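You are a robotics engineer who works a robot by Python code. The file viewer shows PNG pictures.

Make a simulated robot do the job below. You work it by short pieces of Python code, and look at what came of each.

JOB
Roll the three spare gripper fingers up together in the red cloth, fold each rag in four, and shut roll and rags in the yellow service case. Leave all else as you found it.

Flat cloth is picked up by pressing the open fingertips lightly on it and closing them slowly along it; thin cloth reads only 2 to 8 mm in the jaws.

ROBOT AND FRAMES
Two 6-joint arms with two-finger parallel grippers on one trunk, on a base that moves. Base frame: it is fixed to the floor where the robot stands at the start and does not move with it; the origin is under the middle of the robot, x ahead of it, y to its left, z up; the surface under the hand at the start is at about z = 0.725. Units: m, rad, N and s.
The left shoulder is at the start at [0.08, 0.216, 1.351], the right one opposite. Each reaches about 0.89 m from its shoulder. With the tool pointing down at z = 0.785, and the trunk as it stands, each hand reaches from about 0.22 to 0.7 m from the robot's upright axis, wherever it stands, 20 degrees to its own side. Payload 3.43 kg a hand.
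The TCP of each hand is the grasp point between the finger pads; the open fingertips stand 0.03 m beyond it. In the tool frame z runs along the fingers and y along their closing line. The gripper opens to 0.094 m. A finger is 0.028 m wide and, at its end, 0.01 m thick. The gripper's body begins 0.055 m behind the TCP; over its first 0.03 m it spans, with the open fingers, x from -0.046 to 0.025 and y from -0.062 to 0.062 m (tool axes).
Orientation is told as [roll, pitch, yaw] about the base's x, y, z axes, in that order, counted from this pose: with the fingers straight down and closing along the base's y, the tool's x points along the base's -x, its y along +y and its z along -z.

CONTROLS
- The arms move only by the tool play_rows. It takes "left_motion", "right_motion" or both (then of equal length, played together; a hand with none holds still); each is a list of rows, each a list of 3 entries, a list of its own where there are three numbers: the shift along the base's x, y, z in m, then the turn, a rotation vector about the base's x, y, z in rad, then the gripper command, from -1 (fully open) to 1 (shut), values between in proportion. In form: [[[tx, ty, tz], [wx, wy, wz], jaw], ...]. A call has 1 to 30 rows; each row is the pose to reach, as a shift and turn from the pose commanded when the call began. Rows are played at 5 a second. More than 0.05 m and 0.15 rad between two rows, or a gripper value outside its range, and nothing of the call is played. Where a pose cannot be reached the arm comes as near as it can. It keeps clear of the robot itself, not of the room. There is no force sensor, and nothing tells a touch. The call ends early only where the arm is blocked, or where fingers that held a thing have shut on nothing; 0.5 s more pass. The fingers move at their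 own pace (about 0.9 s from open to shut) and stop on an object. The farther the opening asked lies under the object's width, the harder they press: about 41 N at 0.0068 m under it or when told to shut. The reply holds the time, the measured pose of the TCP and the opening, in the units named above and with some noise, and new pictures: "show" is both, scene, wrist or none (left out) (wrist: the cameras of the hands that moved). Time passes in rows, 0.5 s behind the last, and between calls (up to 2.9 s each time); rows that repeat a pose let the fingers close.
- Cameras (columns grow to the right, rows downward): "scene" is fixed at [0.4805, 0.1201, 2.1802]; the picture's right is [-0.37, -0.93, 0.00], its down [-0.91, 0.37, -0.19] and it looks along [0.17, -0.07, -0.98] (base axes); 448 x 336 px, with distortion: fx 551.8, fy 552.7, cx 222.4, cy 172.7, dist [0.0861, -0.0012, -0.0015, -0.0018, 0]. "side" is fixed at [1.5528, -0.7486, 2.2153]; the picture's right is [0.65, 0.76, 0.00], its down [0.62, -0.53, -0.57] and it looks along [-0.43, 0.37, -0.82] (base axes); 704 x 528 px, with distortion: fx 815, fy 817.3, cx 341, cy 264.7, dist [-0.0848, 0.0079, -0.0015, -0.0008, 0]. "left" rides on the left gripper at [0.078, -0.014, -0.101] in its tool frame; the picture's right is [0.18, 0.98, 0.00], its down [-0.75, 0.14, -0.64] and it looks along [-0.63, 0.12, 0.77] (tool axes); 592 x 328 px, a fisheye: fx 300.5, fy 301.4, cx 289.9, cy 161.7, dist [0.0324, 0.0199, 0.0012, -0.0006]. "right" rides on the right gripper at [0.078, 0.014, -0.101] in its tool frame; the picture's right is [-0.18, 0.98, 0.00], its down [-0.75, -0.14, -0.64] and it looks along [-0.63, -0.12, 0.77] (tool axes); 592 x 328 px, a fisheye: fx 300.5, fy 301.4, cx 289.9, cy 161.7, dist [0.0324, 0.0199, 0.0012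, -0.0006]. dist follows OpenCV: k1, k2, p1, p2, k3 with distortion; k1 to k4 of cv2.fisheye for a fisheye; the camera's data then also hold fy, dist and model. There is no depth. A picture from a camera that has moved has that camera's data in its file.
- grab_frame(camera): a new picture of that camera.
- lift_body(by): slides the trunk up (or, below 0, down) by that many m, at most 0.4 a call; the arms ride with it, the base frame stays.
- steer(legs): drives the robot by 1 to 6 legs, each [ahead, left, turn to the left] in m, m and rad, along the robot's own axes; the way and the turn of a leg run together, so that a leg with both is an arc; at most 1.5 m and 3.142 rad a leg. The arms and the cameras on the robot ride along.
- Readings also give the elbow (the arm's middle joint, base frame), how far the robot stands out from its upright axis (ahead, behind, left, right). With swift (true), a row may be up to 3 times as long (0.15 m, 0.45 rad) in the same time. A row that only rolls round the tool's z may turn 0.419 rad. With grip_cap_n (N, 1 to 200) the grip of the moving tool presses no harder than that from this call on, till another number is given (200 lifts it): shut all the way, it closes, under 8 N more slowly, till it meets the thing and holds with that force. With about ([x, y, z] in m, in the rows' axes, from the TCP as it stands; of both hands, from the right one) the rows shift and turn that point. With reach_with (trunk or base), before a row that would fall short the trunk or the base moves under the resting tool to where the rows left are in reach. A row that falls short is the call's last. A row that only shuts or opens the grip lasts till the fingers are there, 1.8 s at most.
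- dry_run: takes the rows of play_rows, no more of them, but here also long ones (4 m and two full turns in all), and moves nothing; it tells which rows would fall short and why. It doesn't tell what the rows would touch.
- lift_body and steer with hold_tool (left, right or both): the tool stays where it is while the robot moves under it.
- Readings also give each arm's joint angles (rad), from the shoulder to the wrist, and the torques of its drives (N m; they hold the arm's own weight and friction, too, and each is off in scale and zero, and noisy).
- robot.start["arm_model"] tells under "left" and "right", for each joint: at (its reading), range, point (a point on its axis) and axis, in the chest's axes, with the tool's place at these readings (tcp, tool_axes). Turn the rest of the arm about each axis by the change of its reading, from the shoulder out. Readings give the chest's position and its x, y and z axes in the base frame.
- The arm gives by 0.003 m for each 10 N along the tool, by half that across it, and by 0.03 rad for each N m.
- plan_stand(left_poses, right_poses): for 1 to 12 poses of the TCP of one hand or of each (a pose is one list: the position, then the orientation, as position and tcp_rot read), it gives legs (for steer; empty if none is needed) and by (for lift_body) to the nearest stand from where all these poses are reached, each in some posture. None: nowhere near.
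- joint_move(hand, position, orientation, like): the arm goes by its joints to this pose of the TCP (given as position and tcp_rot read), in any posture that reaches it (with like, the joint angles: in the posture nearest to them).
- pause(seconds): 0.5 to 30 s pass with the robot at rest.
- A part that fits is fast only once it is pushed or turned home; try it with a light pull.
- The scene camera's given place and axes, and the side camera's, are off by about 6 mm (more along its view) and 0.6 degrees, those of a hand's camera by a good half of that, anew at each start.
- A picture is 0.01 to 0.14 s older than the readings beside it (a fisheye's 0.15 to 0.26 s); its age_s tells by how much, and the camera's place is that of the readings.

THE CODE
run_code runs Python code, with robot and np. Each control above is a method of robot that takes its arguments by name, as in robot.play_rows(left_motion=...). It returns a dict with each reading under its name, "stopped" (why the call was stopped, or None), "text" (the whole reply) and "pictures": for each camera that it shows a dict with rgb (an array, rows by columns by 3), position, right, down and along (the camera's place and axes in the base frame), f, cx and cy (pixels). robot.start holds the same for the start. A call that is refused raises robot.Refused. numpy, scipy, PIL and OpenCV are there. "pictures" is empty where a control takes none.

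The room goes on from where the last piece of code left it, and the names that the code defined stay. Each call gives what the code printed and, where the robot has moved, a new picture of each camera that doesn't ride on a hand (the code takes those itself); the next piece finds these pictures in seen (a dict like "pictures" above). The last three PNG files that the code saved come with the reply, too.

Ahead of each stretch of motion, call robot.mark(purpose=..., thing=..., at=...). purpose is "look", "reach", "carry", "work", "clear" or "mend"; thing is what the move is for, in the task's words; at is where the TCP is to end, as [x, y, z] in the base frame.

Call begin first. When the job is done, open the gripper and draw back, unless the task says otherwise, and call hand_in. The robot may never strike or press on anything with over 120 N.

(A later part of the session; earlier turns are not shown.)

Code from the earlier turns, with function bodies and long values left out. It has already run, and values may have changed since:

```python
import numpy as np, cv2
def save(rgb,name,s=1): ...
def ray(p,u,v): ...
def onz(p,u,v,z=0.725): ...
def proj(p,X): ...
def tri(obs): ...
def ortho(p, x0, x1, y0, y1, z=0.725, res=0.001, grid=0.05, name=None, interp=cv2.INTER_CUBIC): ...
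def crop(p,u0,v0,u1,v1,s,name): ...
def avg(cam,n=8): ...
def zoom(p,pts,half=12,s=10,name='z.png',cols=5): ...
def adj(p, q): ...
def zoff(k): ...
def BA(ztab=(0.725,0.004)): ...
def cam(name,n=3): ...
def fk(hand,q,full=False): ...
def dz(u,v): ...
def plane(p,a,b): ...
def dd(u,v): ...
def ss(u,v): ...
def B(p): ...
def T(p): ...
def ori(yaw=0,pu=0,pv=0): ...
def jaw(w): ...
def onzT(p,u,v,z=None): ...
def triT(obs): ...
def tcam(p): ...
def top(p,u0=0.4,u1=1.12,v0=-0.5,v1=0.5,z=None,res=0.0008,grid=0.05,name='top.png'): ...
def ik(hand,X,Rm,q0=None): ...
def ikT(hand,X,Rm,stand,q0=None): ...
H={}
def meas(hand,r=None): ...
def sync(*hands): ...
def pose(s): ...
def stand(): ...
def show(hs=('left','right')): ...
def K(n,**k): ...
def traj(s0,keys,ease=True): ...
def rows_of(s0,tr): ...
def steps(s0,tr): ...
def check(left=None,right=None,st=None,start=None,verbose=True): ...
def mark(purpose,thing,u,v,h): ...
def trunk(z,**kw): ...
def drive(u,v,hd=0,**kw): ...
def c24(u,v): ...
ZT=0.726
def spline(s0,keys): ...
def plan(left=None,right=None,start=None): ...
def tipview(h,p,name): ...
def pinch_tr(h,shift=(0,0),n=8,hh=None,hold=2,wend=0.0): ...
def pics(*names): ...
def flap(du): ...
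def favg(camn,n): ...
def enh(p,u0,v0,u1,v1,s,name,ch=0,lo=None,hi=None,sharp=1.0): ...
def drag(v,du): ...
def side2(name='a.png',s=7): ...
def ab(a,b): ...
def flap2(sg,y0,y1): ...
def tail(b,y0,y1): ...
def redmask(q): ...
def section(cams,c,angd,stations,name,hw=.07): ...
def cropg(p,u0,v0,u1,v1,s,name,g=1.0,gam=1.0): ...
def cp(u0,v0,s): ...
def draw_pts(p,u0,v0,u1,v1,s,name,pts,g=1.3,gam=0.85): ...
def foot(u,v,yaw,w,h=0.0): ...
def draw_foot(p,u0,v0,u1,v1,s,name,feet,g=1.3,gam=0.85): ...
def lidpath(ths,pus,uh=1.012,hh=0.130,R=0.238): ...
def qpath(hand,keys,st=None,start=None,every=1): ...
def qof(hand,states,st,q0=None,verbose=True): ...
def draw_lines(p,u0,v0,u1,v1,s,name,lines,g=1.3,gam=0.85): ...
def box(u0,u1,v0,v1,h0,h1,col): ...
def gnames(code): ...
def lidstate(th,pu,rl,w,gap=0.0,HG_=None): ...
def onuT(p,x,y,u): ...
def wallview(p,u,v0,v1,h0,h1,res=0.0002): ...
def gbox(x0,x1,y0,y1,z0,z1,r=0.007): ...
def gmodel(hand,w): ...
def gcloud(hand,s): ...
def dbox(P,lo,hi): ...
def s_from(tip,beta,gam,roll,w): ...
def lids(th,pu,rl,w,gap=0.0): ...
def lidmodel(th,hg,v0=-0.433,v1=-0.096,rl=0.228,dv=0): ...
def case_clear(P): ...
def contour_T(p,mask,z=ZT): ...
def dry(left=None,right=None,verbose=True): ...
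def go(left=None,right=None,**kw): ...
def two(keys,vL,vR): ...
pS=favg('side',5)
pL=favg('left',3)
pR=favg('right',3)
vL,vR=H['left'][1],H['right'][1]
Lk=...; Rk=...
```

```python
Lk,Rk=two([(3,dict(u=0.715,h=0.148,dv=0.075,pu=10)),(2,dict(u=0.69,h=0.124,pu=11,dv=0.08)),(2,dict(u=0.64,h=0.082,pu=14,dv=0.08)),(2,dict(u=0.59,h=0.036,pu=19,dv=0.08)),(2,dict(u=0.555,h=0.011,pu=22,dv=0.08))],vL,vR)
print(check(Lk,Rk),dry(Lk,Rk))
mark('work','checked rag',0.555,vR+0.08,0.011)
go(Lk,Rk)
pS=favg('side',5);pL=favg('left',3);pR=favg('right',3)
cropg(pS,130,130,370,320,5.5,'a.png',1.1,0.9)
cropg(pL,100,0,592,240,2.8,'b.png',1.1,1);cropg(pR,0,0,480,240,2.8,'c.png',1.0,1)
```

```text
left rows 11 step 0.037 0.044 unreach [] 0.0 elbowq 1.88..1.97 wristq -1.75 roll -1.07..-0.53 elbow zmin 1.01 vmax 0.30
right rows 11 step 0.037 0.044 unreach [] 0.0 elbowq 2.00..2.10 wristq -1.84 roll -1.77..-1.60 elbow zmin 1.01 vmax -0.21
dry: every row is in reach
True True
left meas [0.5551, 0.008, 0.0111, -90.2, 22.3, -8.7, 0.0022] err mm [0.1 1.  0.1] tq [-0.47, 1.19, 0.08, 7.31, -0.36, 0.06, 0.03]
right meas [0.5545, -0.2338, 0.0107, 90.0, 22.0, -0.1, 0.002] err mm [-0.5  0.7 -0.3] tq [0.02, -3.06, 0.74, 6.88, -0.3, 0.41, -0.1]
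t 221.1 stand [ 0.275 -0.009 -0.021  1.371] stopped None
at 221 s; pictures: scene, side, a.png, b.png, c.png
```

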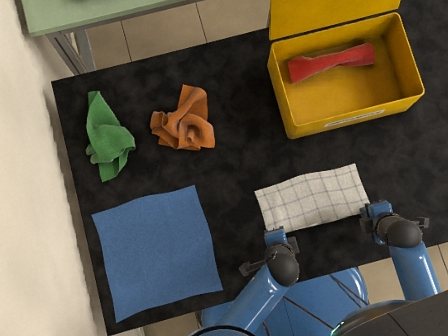

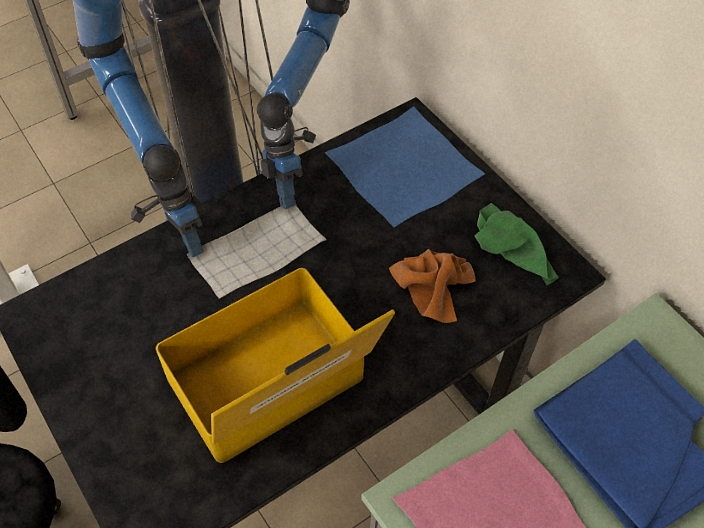

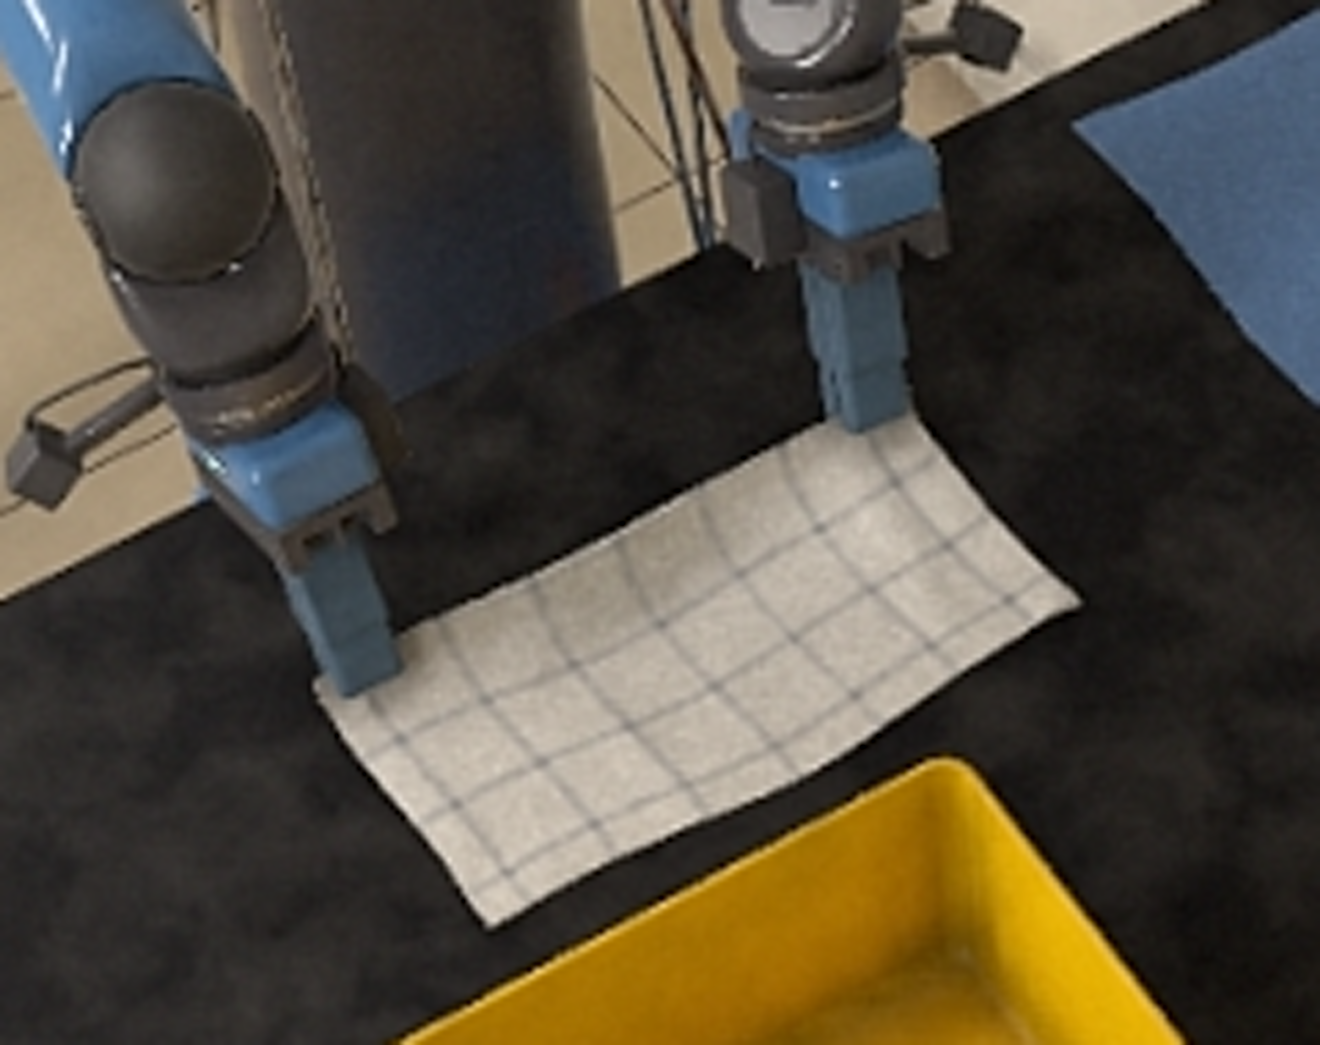

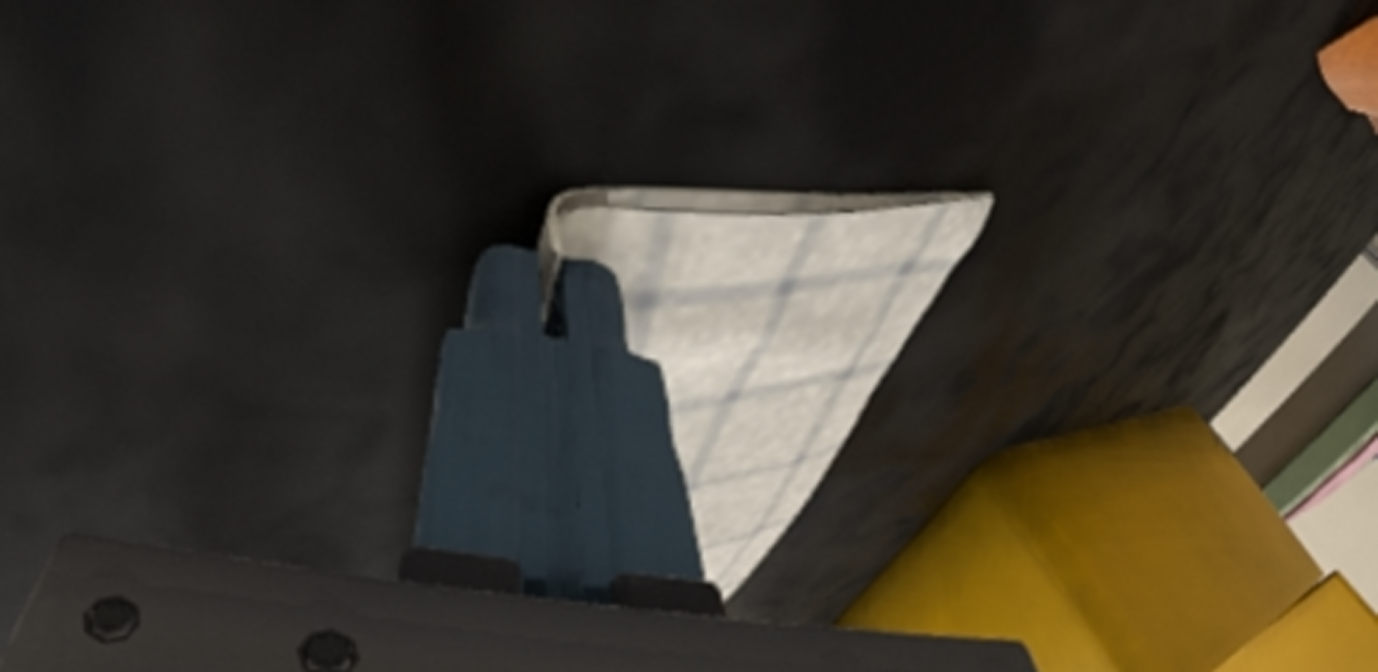

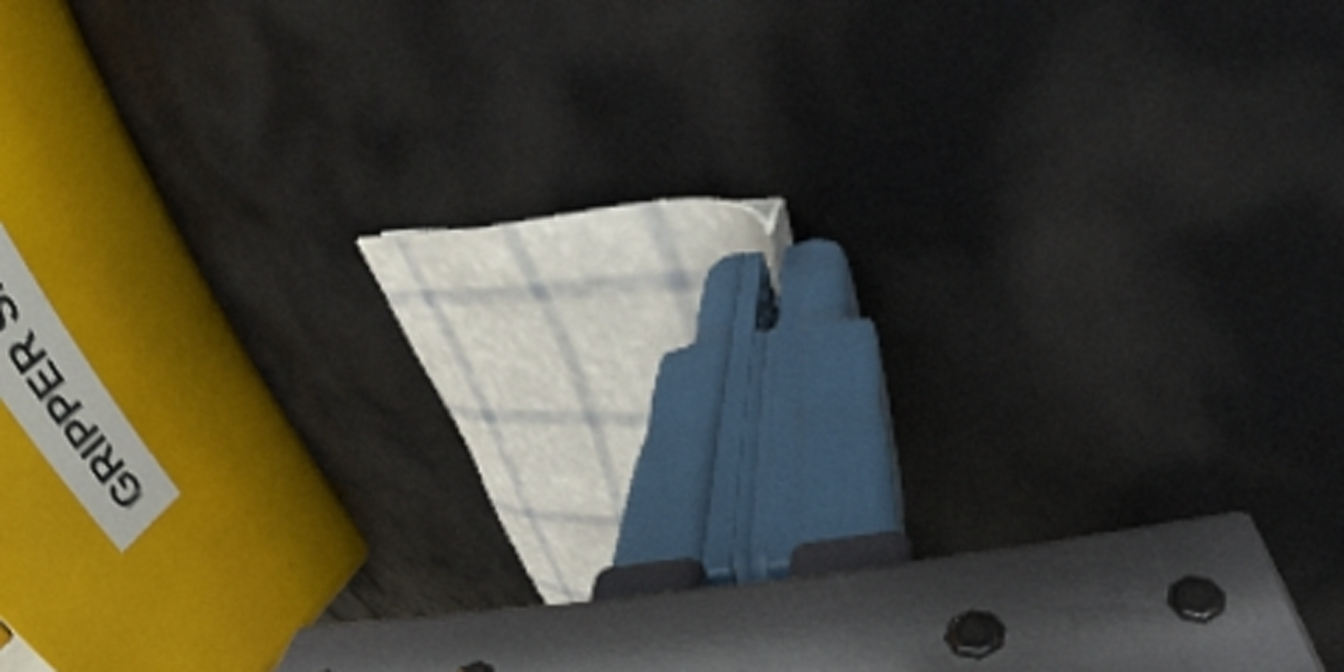

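```python
Lk=[K(3,u=0.548,h=0.011,w=0.024,pu=19),K(2,u=0.535,h=0.02,pu=15)]
Rk=[K(3,u=0.548,h=0.011,w=0.024,pu=19),K(2,u=0.535,h=0.02,pu=15)]
Lk2=[K(2,u=0.54,v=0.03,h=0.06,pu=8,pv=-5,yaw=-75),K(5,u=0.57,v=0.19,h=0.075,pu=0,pv=0,yaw=-30,w=0.03),K(5,u=0.585,v=0.30,h=0.075,yaw=10)]
Rk2=[K(2,u=0.545,v=-0.225,h=0.06,pu=8,yaw=76),K(5,u=0.59,v=-0.16,h=0.065,pu=0,yaw=38,w=0.036),K(5,u=0.612,v=-0.113,h=0.04,yaw=0)]
print(check(Lk+Lk2,Rk+Rk2),dry(Lk+Lk2,Rk+Rk2))
mark('reach','checked rag',0.612,-0.113,0.04)
go(Lk+Lk2,Rk+Rk2)
pS=favg('side',6);pC=favg('scene',6);pR=favg('right',3)
top(pS,0.50,0.72,-0.29,0.07,z=ZT+0.002,res=0.00028,grid=0.02,name='a.png')
top(pR,0.50,0.72,-0.29,0.07,z=ZT+0.002,res=0.00028,grid=0.02,name='b.png')
```

```text
left rows 21 step 0.031 0.146 unreach [] 0.0 elbowq 1.88..2.13 wristq -1.76 roll -0.61..-0.21 elbow zmin 1.01 vmax 0.30
right rows 21 step 0.023 0.134 unreach [] 0.0 elbowq 1.87..2.16 wristq -1.72 roll -1.67..0.41 elbow zmin 1.01 vmax -0.21
dry: every row is in reach
True True
left meas [0.5849, 0.3009, 0.0753, 9.7, -0.2, 0.1, 0.0283] err mm [-0.1  0.9  0.3] tq [-0.14, 2.89, 0.33, 7.19, -0.06, -0.05, 0.04]
right meas [0.6123, -0.1122, 0.0393, -0.1, -0.2, 0.1, 0.037] err mm [ 0.3  0.8 -0.7] tq [0.53, 4.09, 0.74, 7.05, -0.09, -0.15, -0.12]
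t 225.7 stand [ 0.276 -0.009 -0.027  1.371] stopped None
at 226 s; pictures: scene, side, a.png, b.png
```

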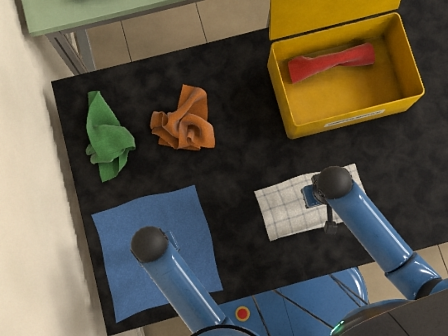

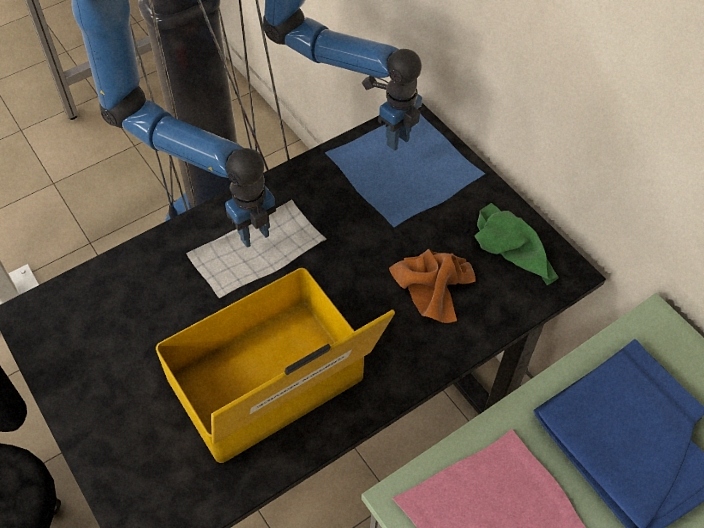

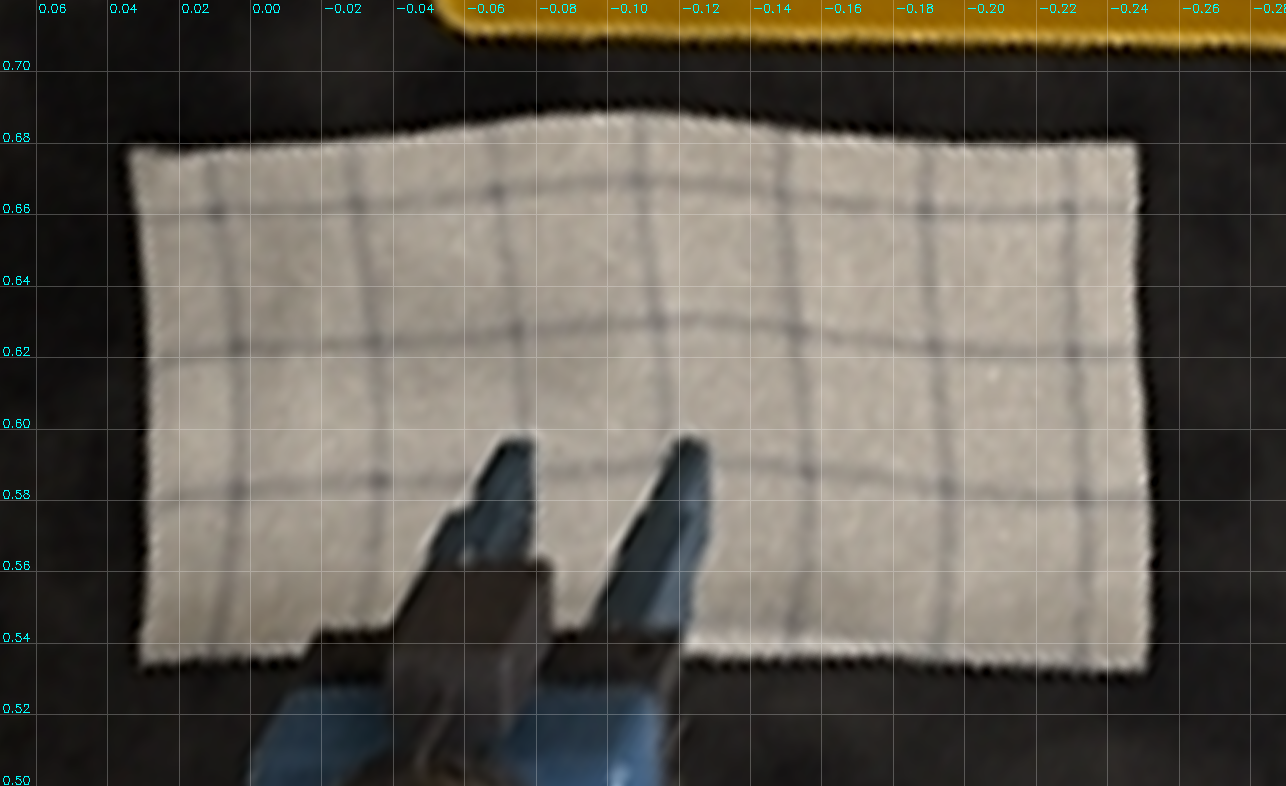

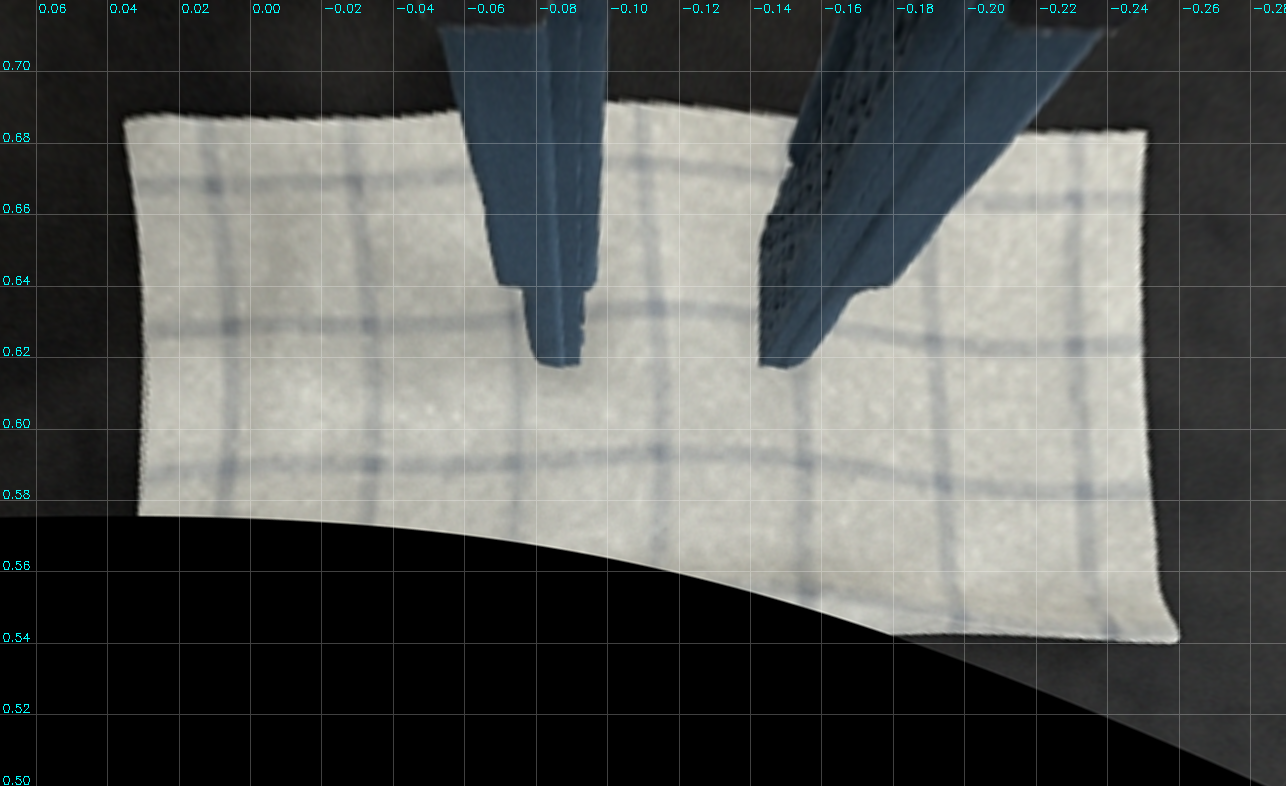

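```python
mark('work','checked rag',0.66,-0.14,0.16)
go(None,[K(2,u=0.616,v=-0.110,h=0.010),K(2,h=-0.001)])
go(None,pinch_tr('right'))
pR=favg('right',2);cropg(pR,130,0,430,200,3,'c.png',1.0,1)
go(None,[K(2,h=0.05,u=0.618),K(2,h=0.11,u=0.63,pu=4),K(2,h=0.16,u=0.66,v=-0.13,pu=9)])
pS=favg('side',6);pR=favg('right',3)
cropg(pS,170,150,350,310,7,'a.png',1.15,0.9)
cropg(pR,80,0,480,240,3.2,'b.png',1.0,1)
```

```text
right meas [0.6166, -0.1094, 0.0012, -0.0, -0.1, 0.1, 0.036] err mm [0.6 0.6 2.2] tq [-0.03, 2.83, 0.73, 5.13, -0.12, 0.24, -0.08]
t 227.1 stand [ 0.275 -0.009 -0.027  1.371] stopped None
right meas [0.6173, -0.1088, 0.0019, -0.0, 0.0, 0.3, 0.007] err mm [1.3 1.2 2.9] tq [0.04, 1.34, 0.76, 3.94, -0.13, -0.23, -0.12]
t 236.1 stand [ 0.275 -0.009 -0.027  1.371] stopped None
right meas [0.6603, -0.13, 0.1595, 0.1, 8.8, 0.1, 0.0043] err mm [ 0.3  0.  -0.5] tq [0.18, 4.58, 0.73, 6.51, -0.19, 0.23, -0.12]
t 237.8 stand [ 0.276 -0.009 -0.027  1.371] stopped None
at 240 s; pictures: scene, side, c.png, a.png, b.png
```

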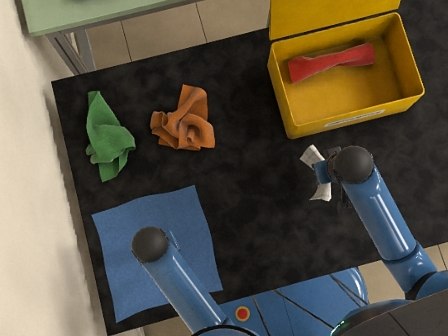

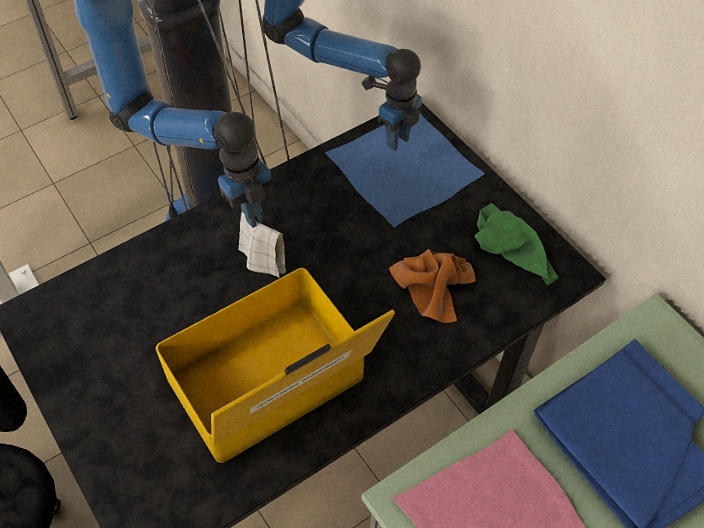

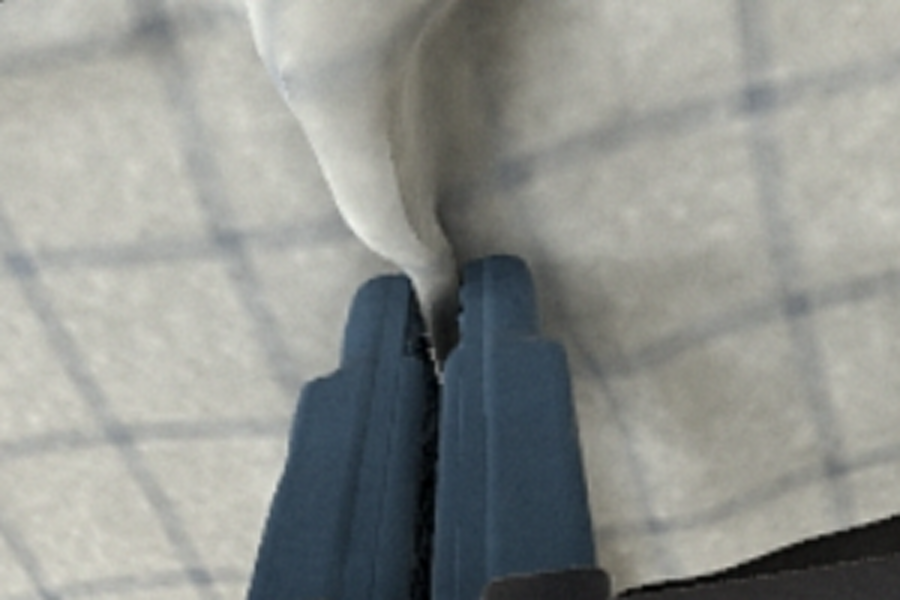

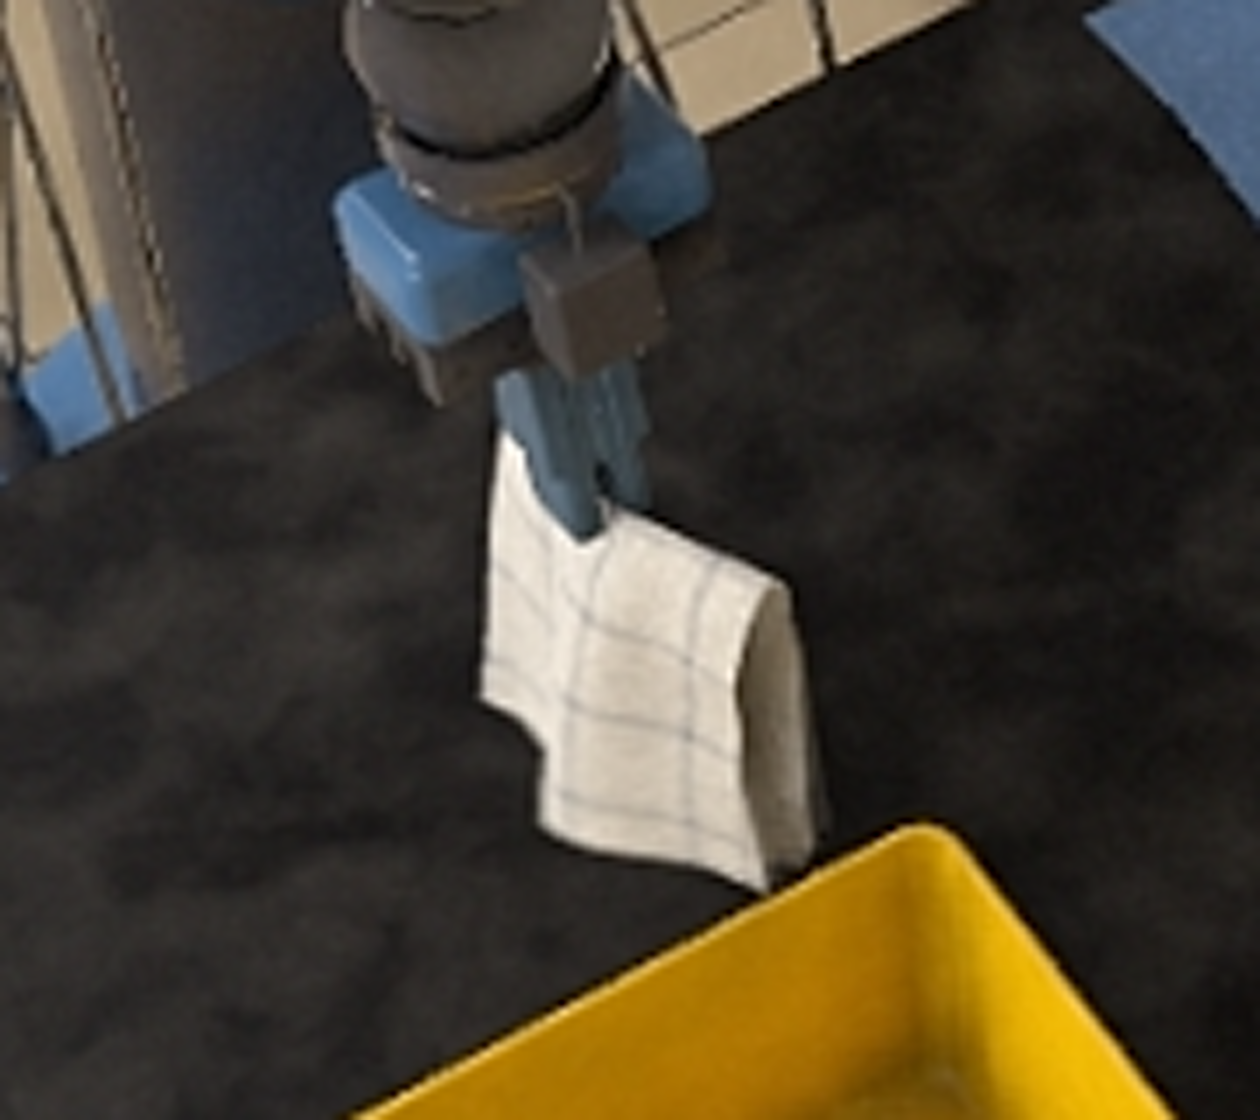

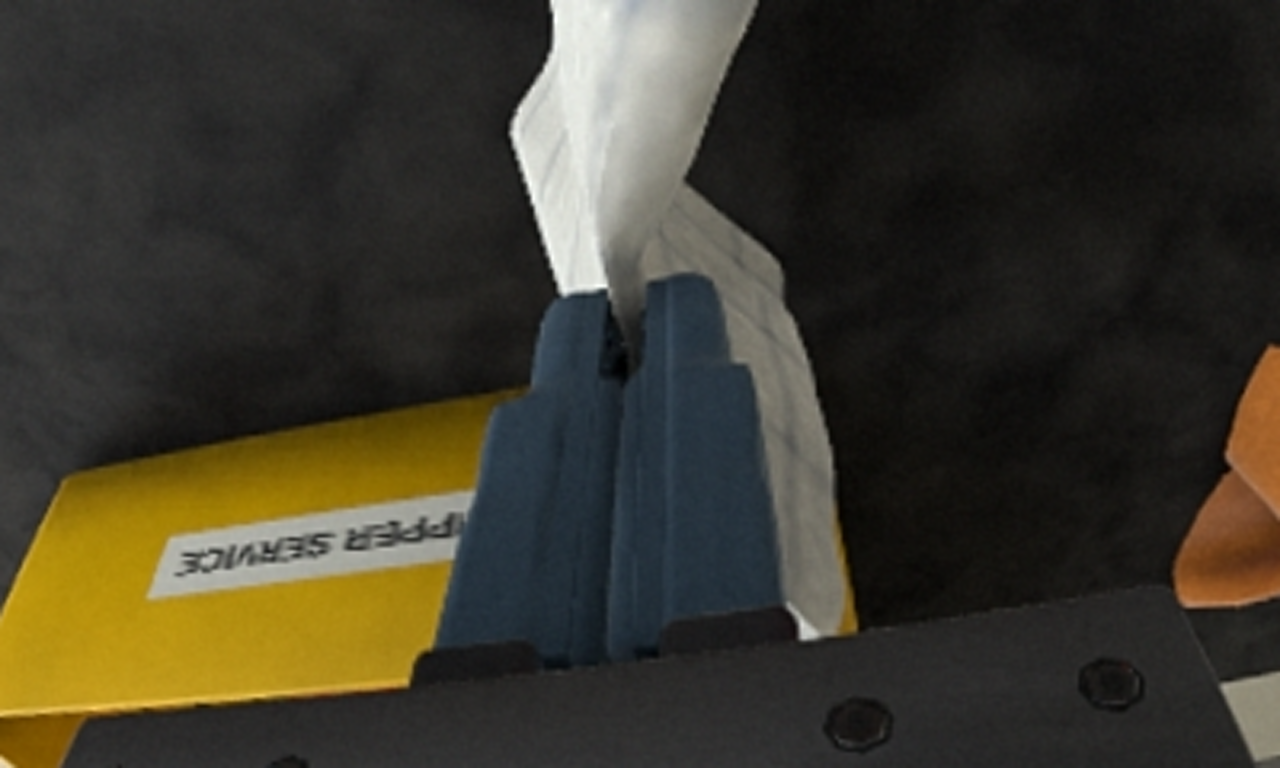

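```python
pC=favg('scene',8)
top(pC,0.77,1.04,-0.45,-0.08,z=ZT+0.015,res=0.0003,grid=0.02,name='a.png')
cropg(pC,285,135,365,215,10,'b.png',1.0,1)
def to_case(vc,yaw,h0=0.0,uend=0.926):
    return [K(3,u=0.73,v=(H['right'][1]+vc)/2,h=0.26,pu=22,yaw=H['right'][3]+(yaw-H['right'][3])*0.4),K(4,u=0.80,v=vc,h=0.30,pu=25,yaw=H['right'][3]+(yaw-H['right'][3])*0.85),K(2,u=0.838,h=0.29,pu=23,yaw=yaw),
      K(2,u=0.835,h=0.225+h0,pu=15),K(2,u=0.81,h=0.156+h0,pu=9)],[K(1,u=0.818,h=0.131+h0,pu=8),K(1,u=0.847,h=0.10+h0,pu=7),K(2,u=0.883,h=0.062+h0,pu=6),K(2,u=uend-0.014,h=0.03+h0),K(1,u=uend,h=0.016+h0)]
A,Bk=to_case(-0.187,90)
print(check(None,A+Bk),dry(None,A+Bk))
tr,_=plan(None,A+Bk)
print([round(case_clear(np.vstack(gcloud('right',np.r_[s[:6],0.005]))),3) for s in tr['right']])
```

```text
right rows 35 step 0.027 0.144 unreach [] 0.0 elbowq 0.55..2.33 wristq -2.00 roll -1.50..0.21 elbow zmin 1.01 vmax -0.21
dry: every row is in reach
True True
[np.float64(0.112), np.float64(0.112), np.float64(0.118), np.float64(0.129), np.float64(0.139), np.float64(0.143), np.float64(0.147), np.float64(0.15), np.float64(0.154), np.float64(0.157), np.float64(0.16), np.float64(0.161), np.float64(0.161), np.float64(0.16), np.float64(0.159), np.float64(0.155), np.float64(0.141), np.float64(0.121), np.float64(0.099), np.float64(0.079), np.float64(0.057), np.float64(0.036), np.float64(0.019), np.float64(0.009), np.float64(0.011), np.float64(0.026), np.float64(0.032), np.float64(0.028), np.float64(0.025), np.float64(0.029), np.float64(0.037), np.float64(0.037), np.float64(0.037), np.float64(0.037), np.float64(0.037)]
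at 240 s; pictures: scene, side, a.png, b.png
```

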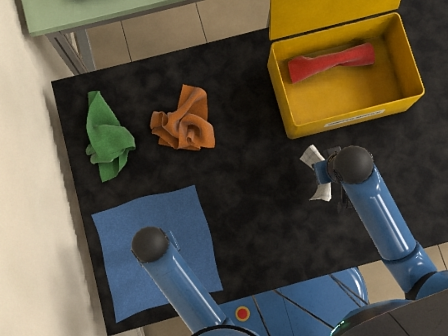

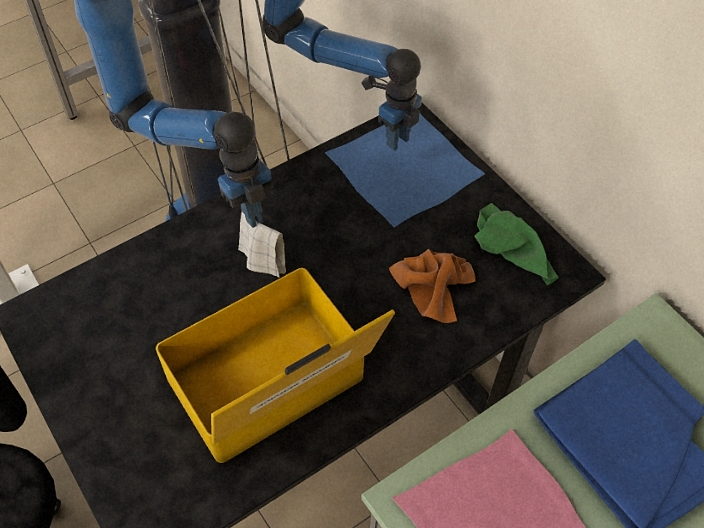

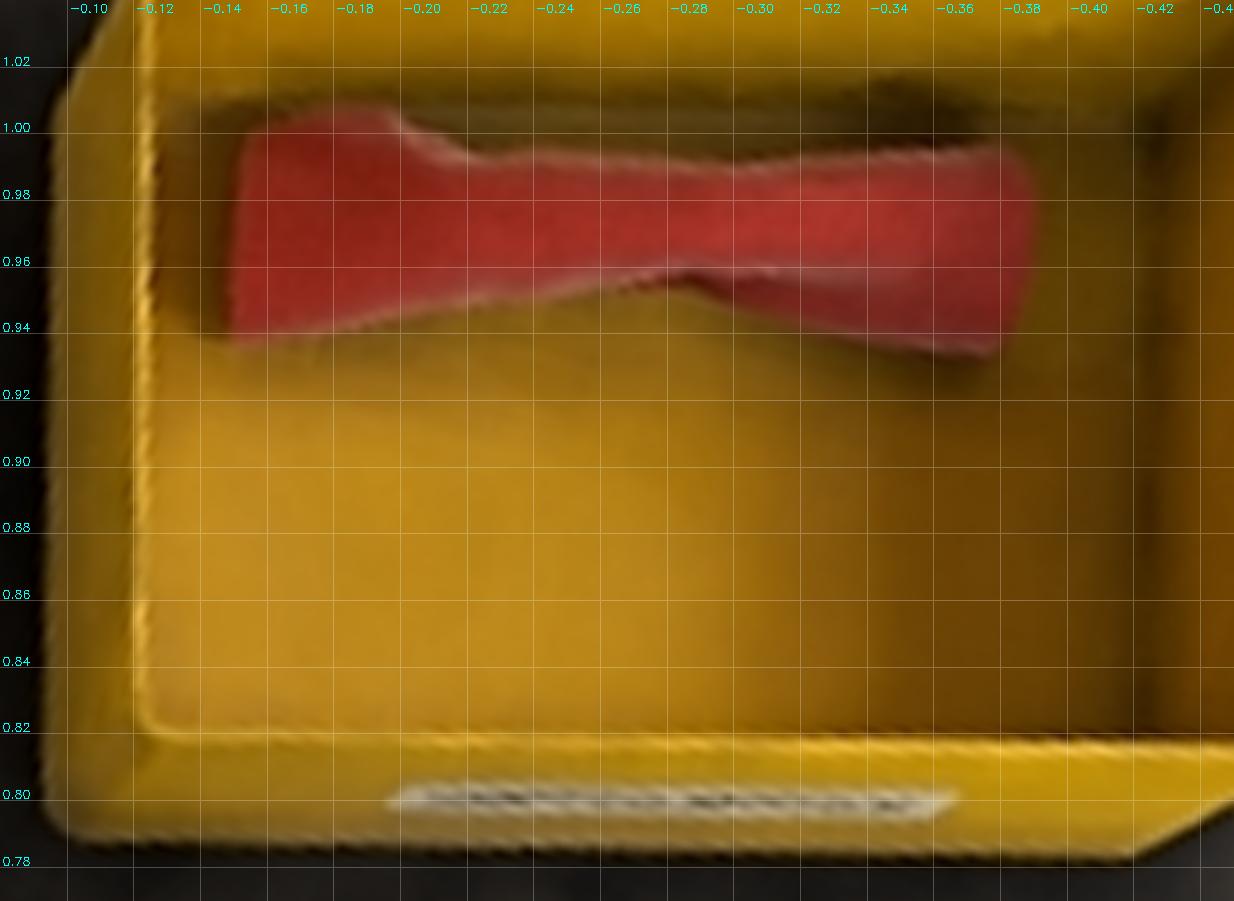

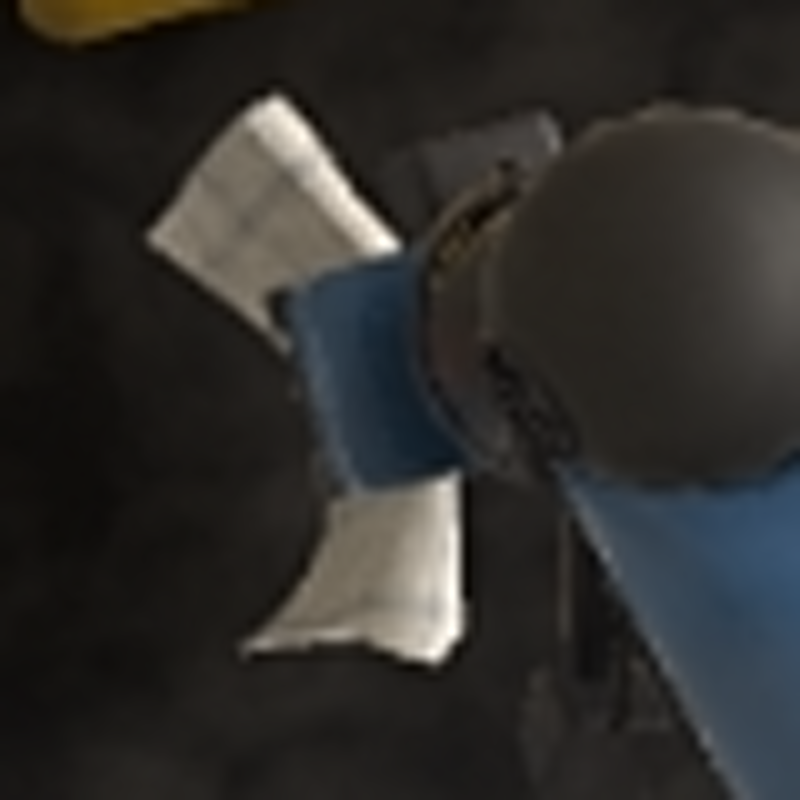

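```python
def to_case(vc,yaw,h0=0.0,uend=0.919):
    y0=H['right'][3];v0=H['right'][1]
    return [K(5,u=0.725,v=(v0+vc)/2,h=0.26,pu=22,yaw=y0+(yaw-y0)*0.4),K(5,u=0.80,v=vc,h=0.30,pu=26,yaw=y0+(yaw-y0)*0.85),K(2,u=0.838,h=0.288,pu=23,yaw=yaw),
      K(2,u=0.835,h=0.225+h0,pu=15),K(2,u=0.811,h=0.156+h0,pu=9)],[K(1,u=0.817,h=0.131+h0,pu=8),K(1,u=0.844,h=0.10+h0,pu=7),K(2,u=0.879,h=0.062+h0,pu=6),K(2,u=uend-0.013,h=0.03+h0),K(1,u=uend,h=0.016+h0)]
A,Bk=to_case(-0.187,90)
print(check(None,A))
mark('carry','checked rag',0.919,-0.187,0.016)
go(None,A)
pS=favg('side',5);pR=favg('right',3)
cropg(pS,160,220,400,420,5.5,'a.png',1.2,0.9)
cropg(pR,0,0,592,328,2.4,'b.png',1.0,1)
```

```text
right rows 17 step 0.039 0.142 unreach [] 0.0 elbowq 1.76..2.35 wristq -1.99 roll -1.50..0.21 elbow zmin 1.01 vmax -0.21
True
right meas [0.8114, -0.187, 0.1552, 90.0, 8.8, -0.2, 0.004] err mm [ 0.4  0.  -0.8] tq [0.13, 11.79, 0.8, 6.99, -0.24, 0.04, -0.1]
t 244.3 stand [ 0.276 -0.009 -0.027  1.371] stopped None
at 245 s; pictures: scene, side, a.png, b.png
```

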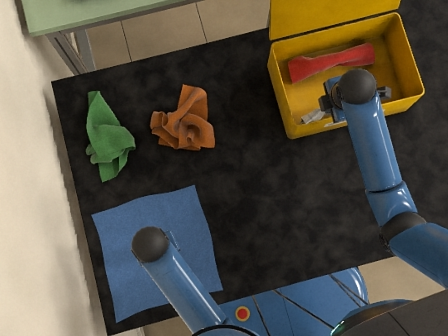

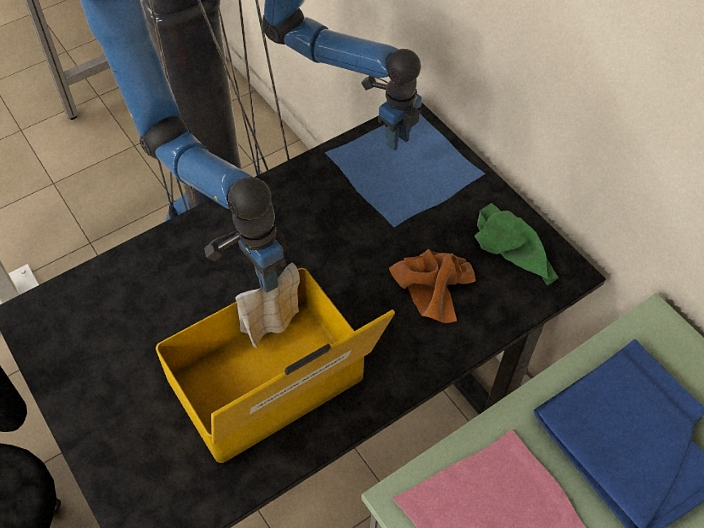

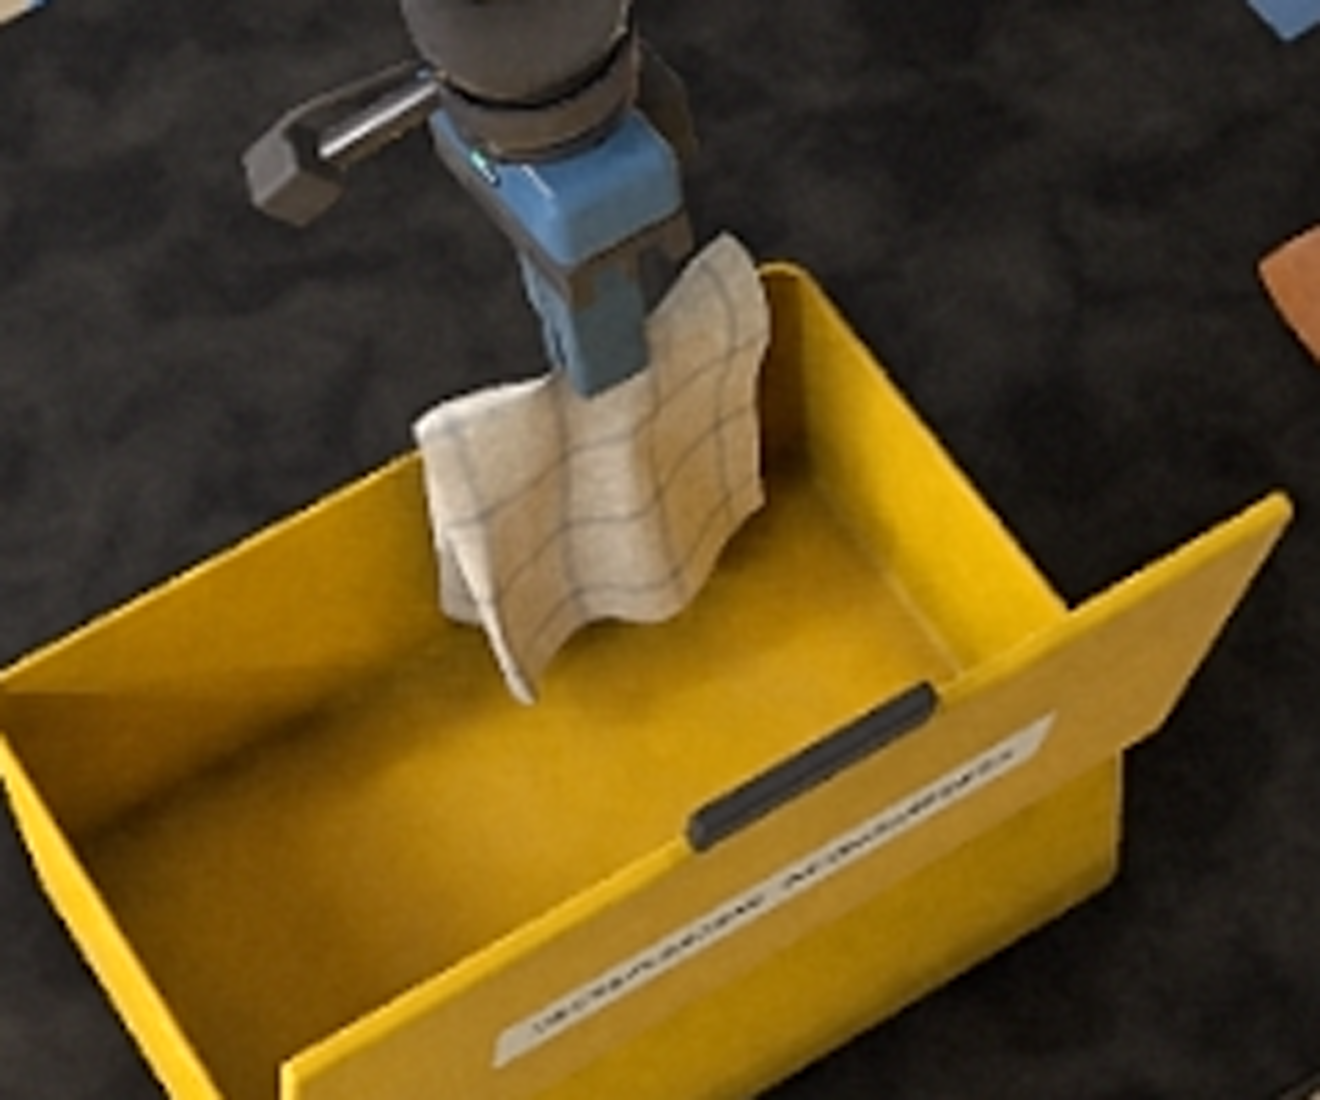

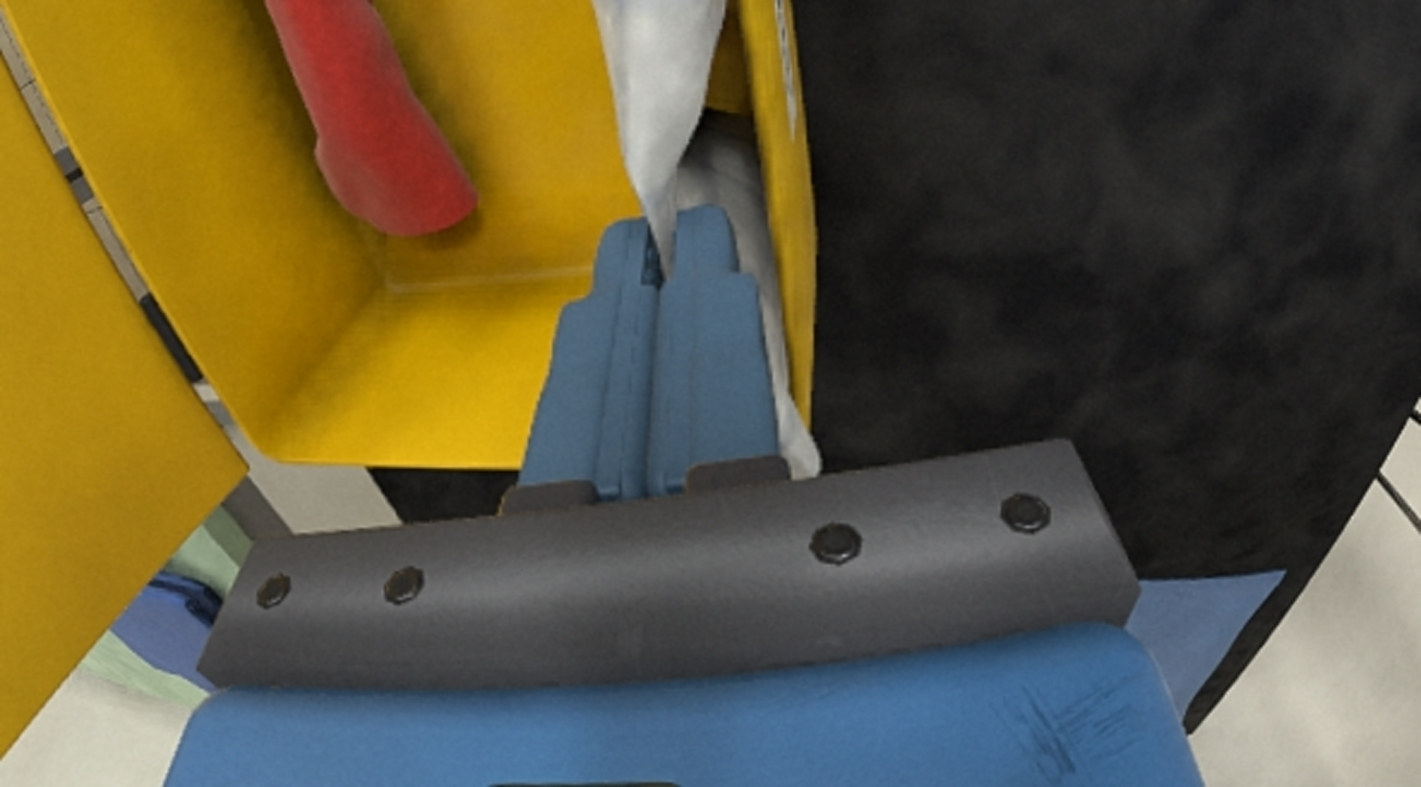

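```python
print(check(None,Bk))
go(None,Bk)
pS=favg('side',5);pR=favg('right',3)
cropg(pS,160,240,400,440,5.5,'a.png',1.2,0.9)
cropg(pR,0,0,592,328,2.4,'b.png',1.0,1)
```

```text
right rows 7 step 0.041 0.017 unreach [] 0.0 elbowq 0.64..1.66 wristq -1.75 roll -1.50..-1.49 elbow zmin 1.03 vmax -0.21
True
right meas [0.9193, -0.1869, 0.0158, 90.0, 6.0, -0.2, 0.0043] err mm [ 0.3  0.1 -0.2] tq [0.28, 16.23, 0.79, 6.13, -0.3, -0.08, -0.11]
t 247.0 stand [ 0.276 -0.009 -0.021  1.371] stopped None
at 247 s; pictures: scene, side, a.png, b.png
```

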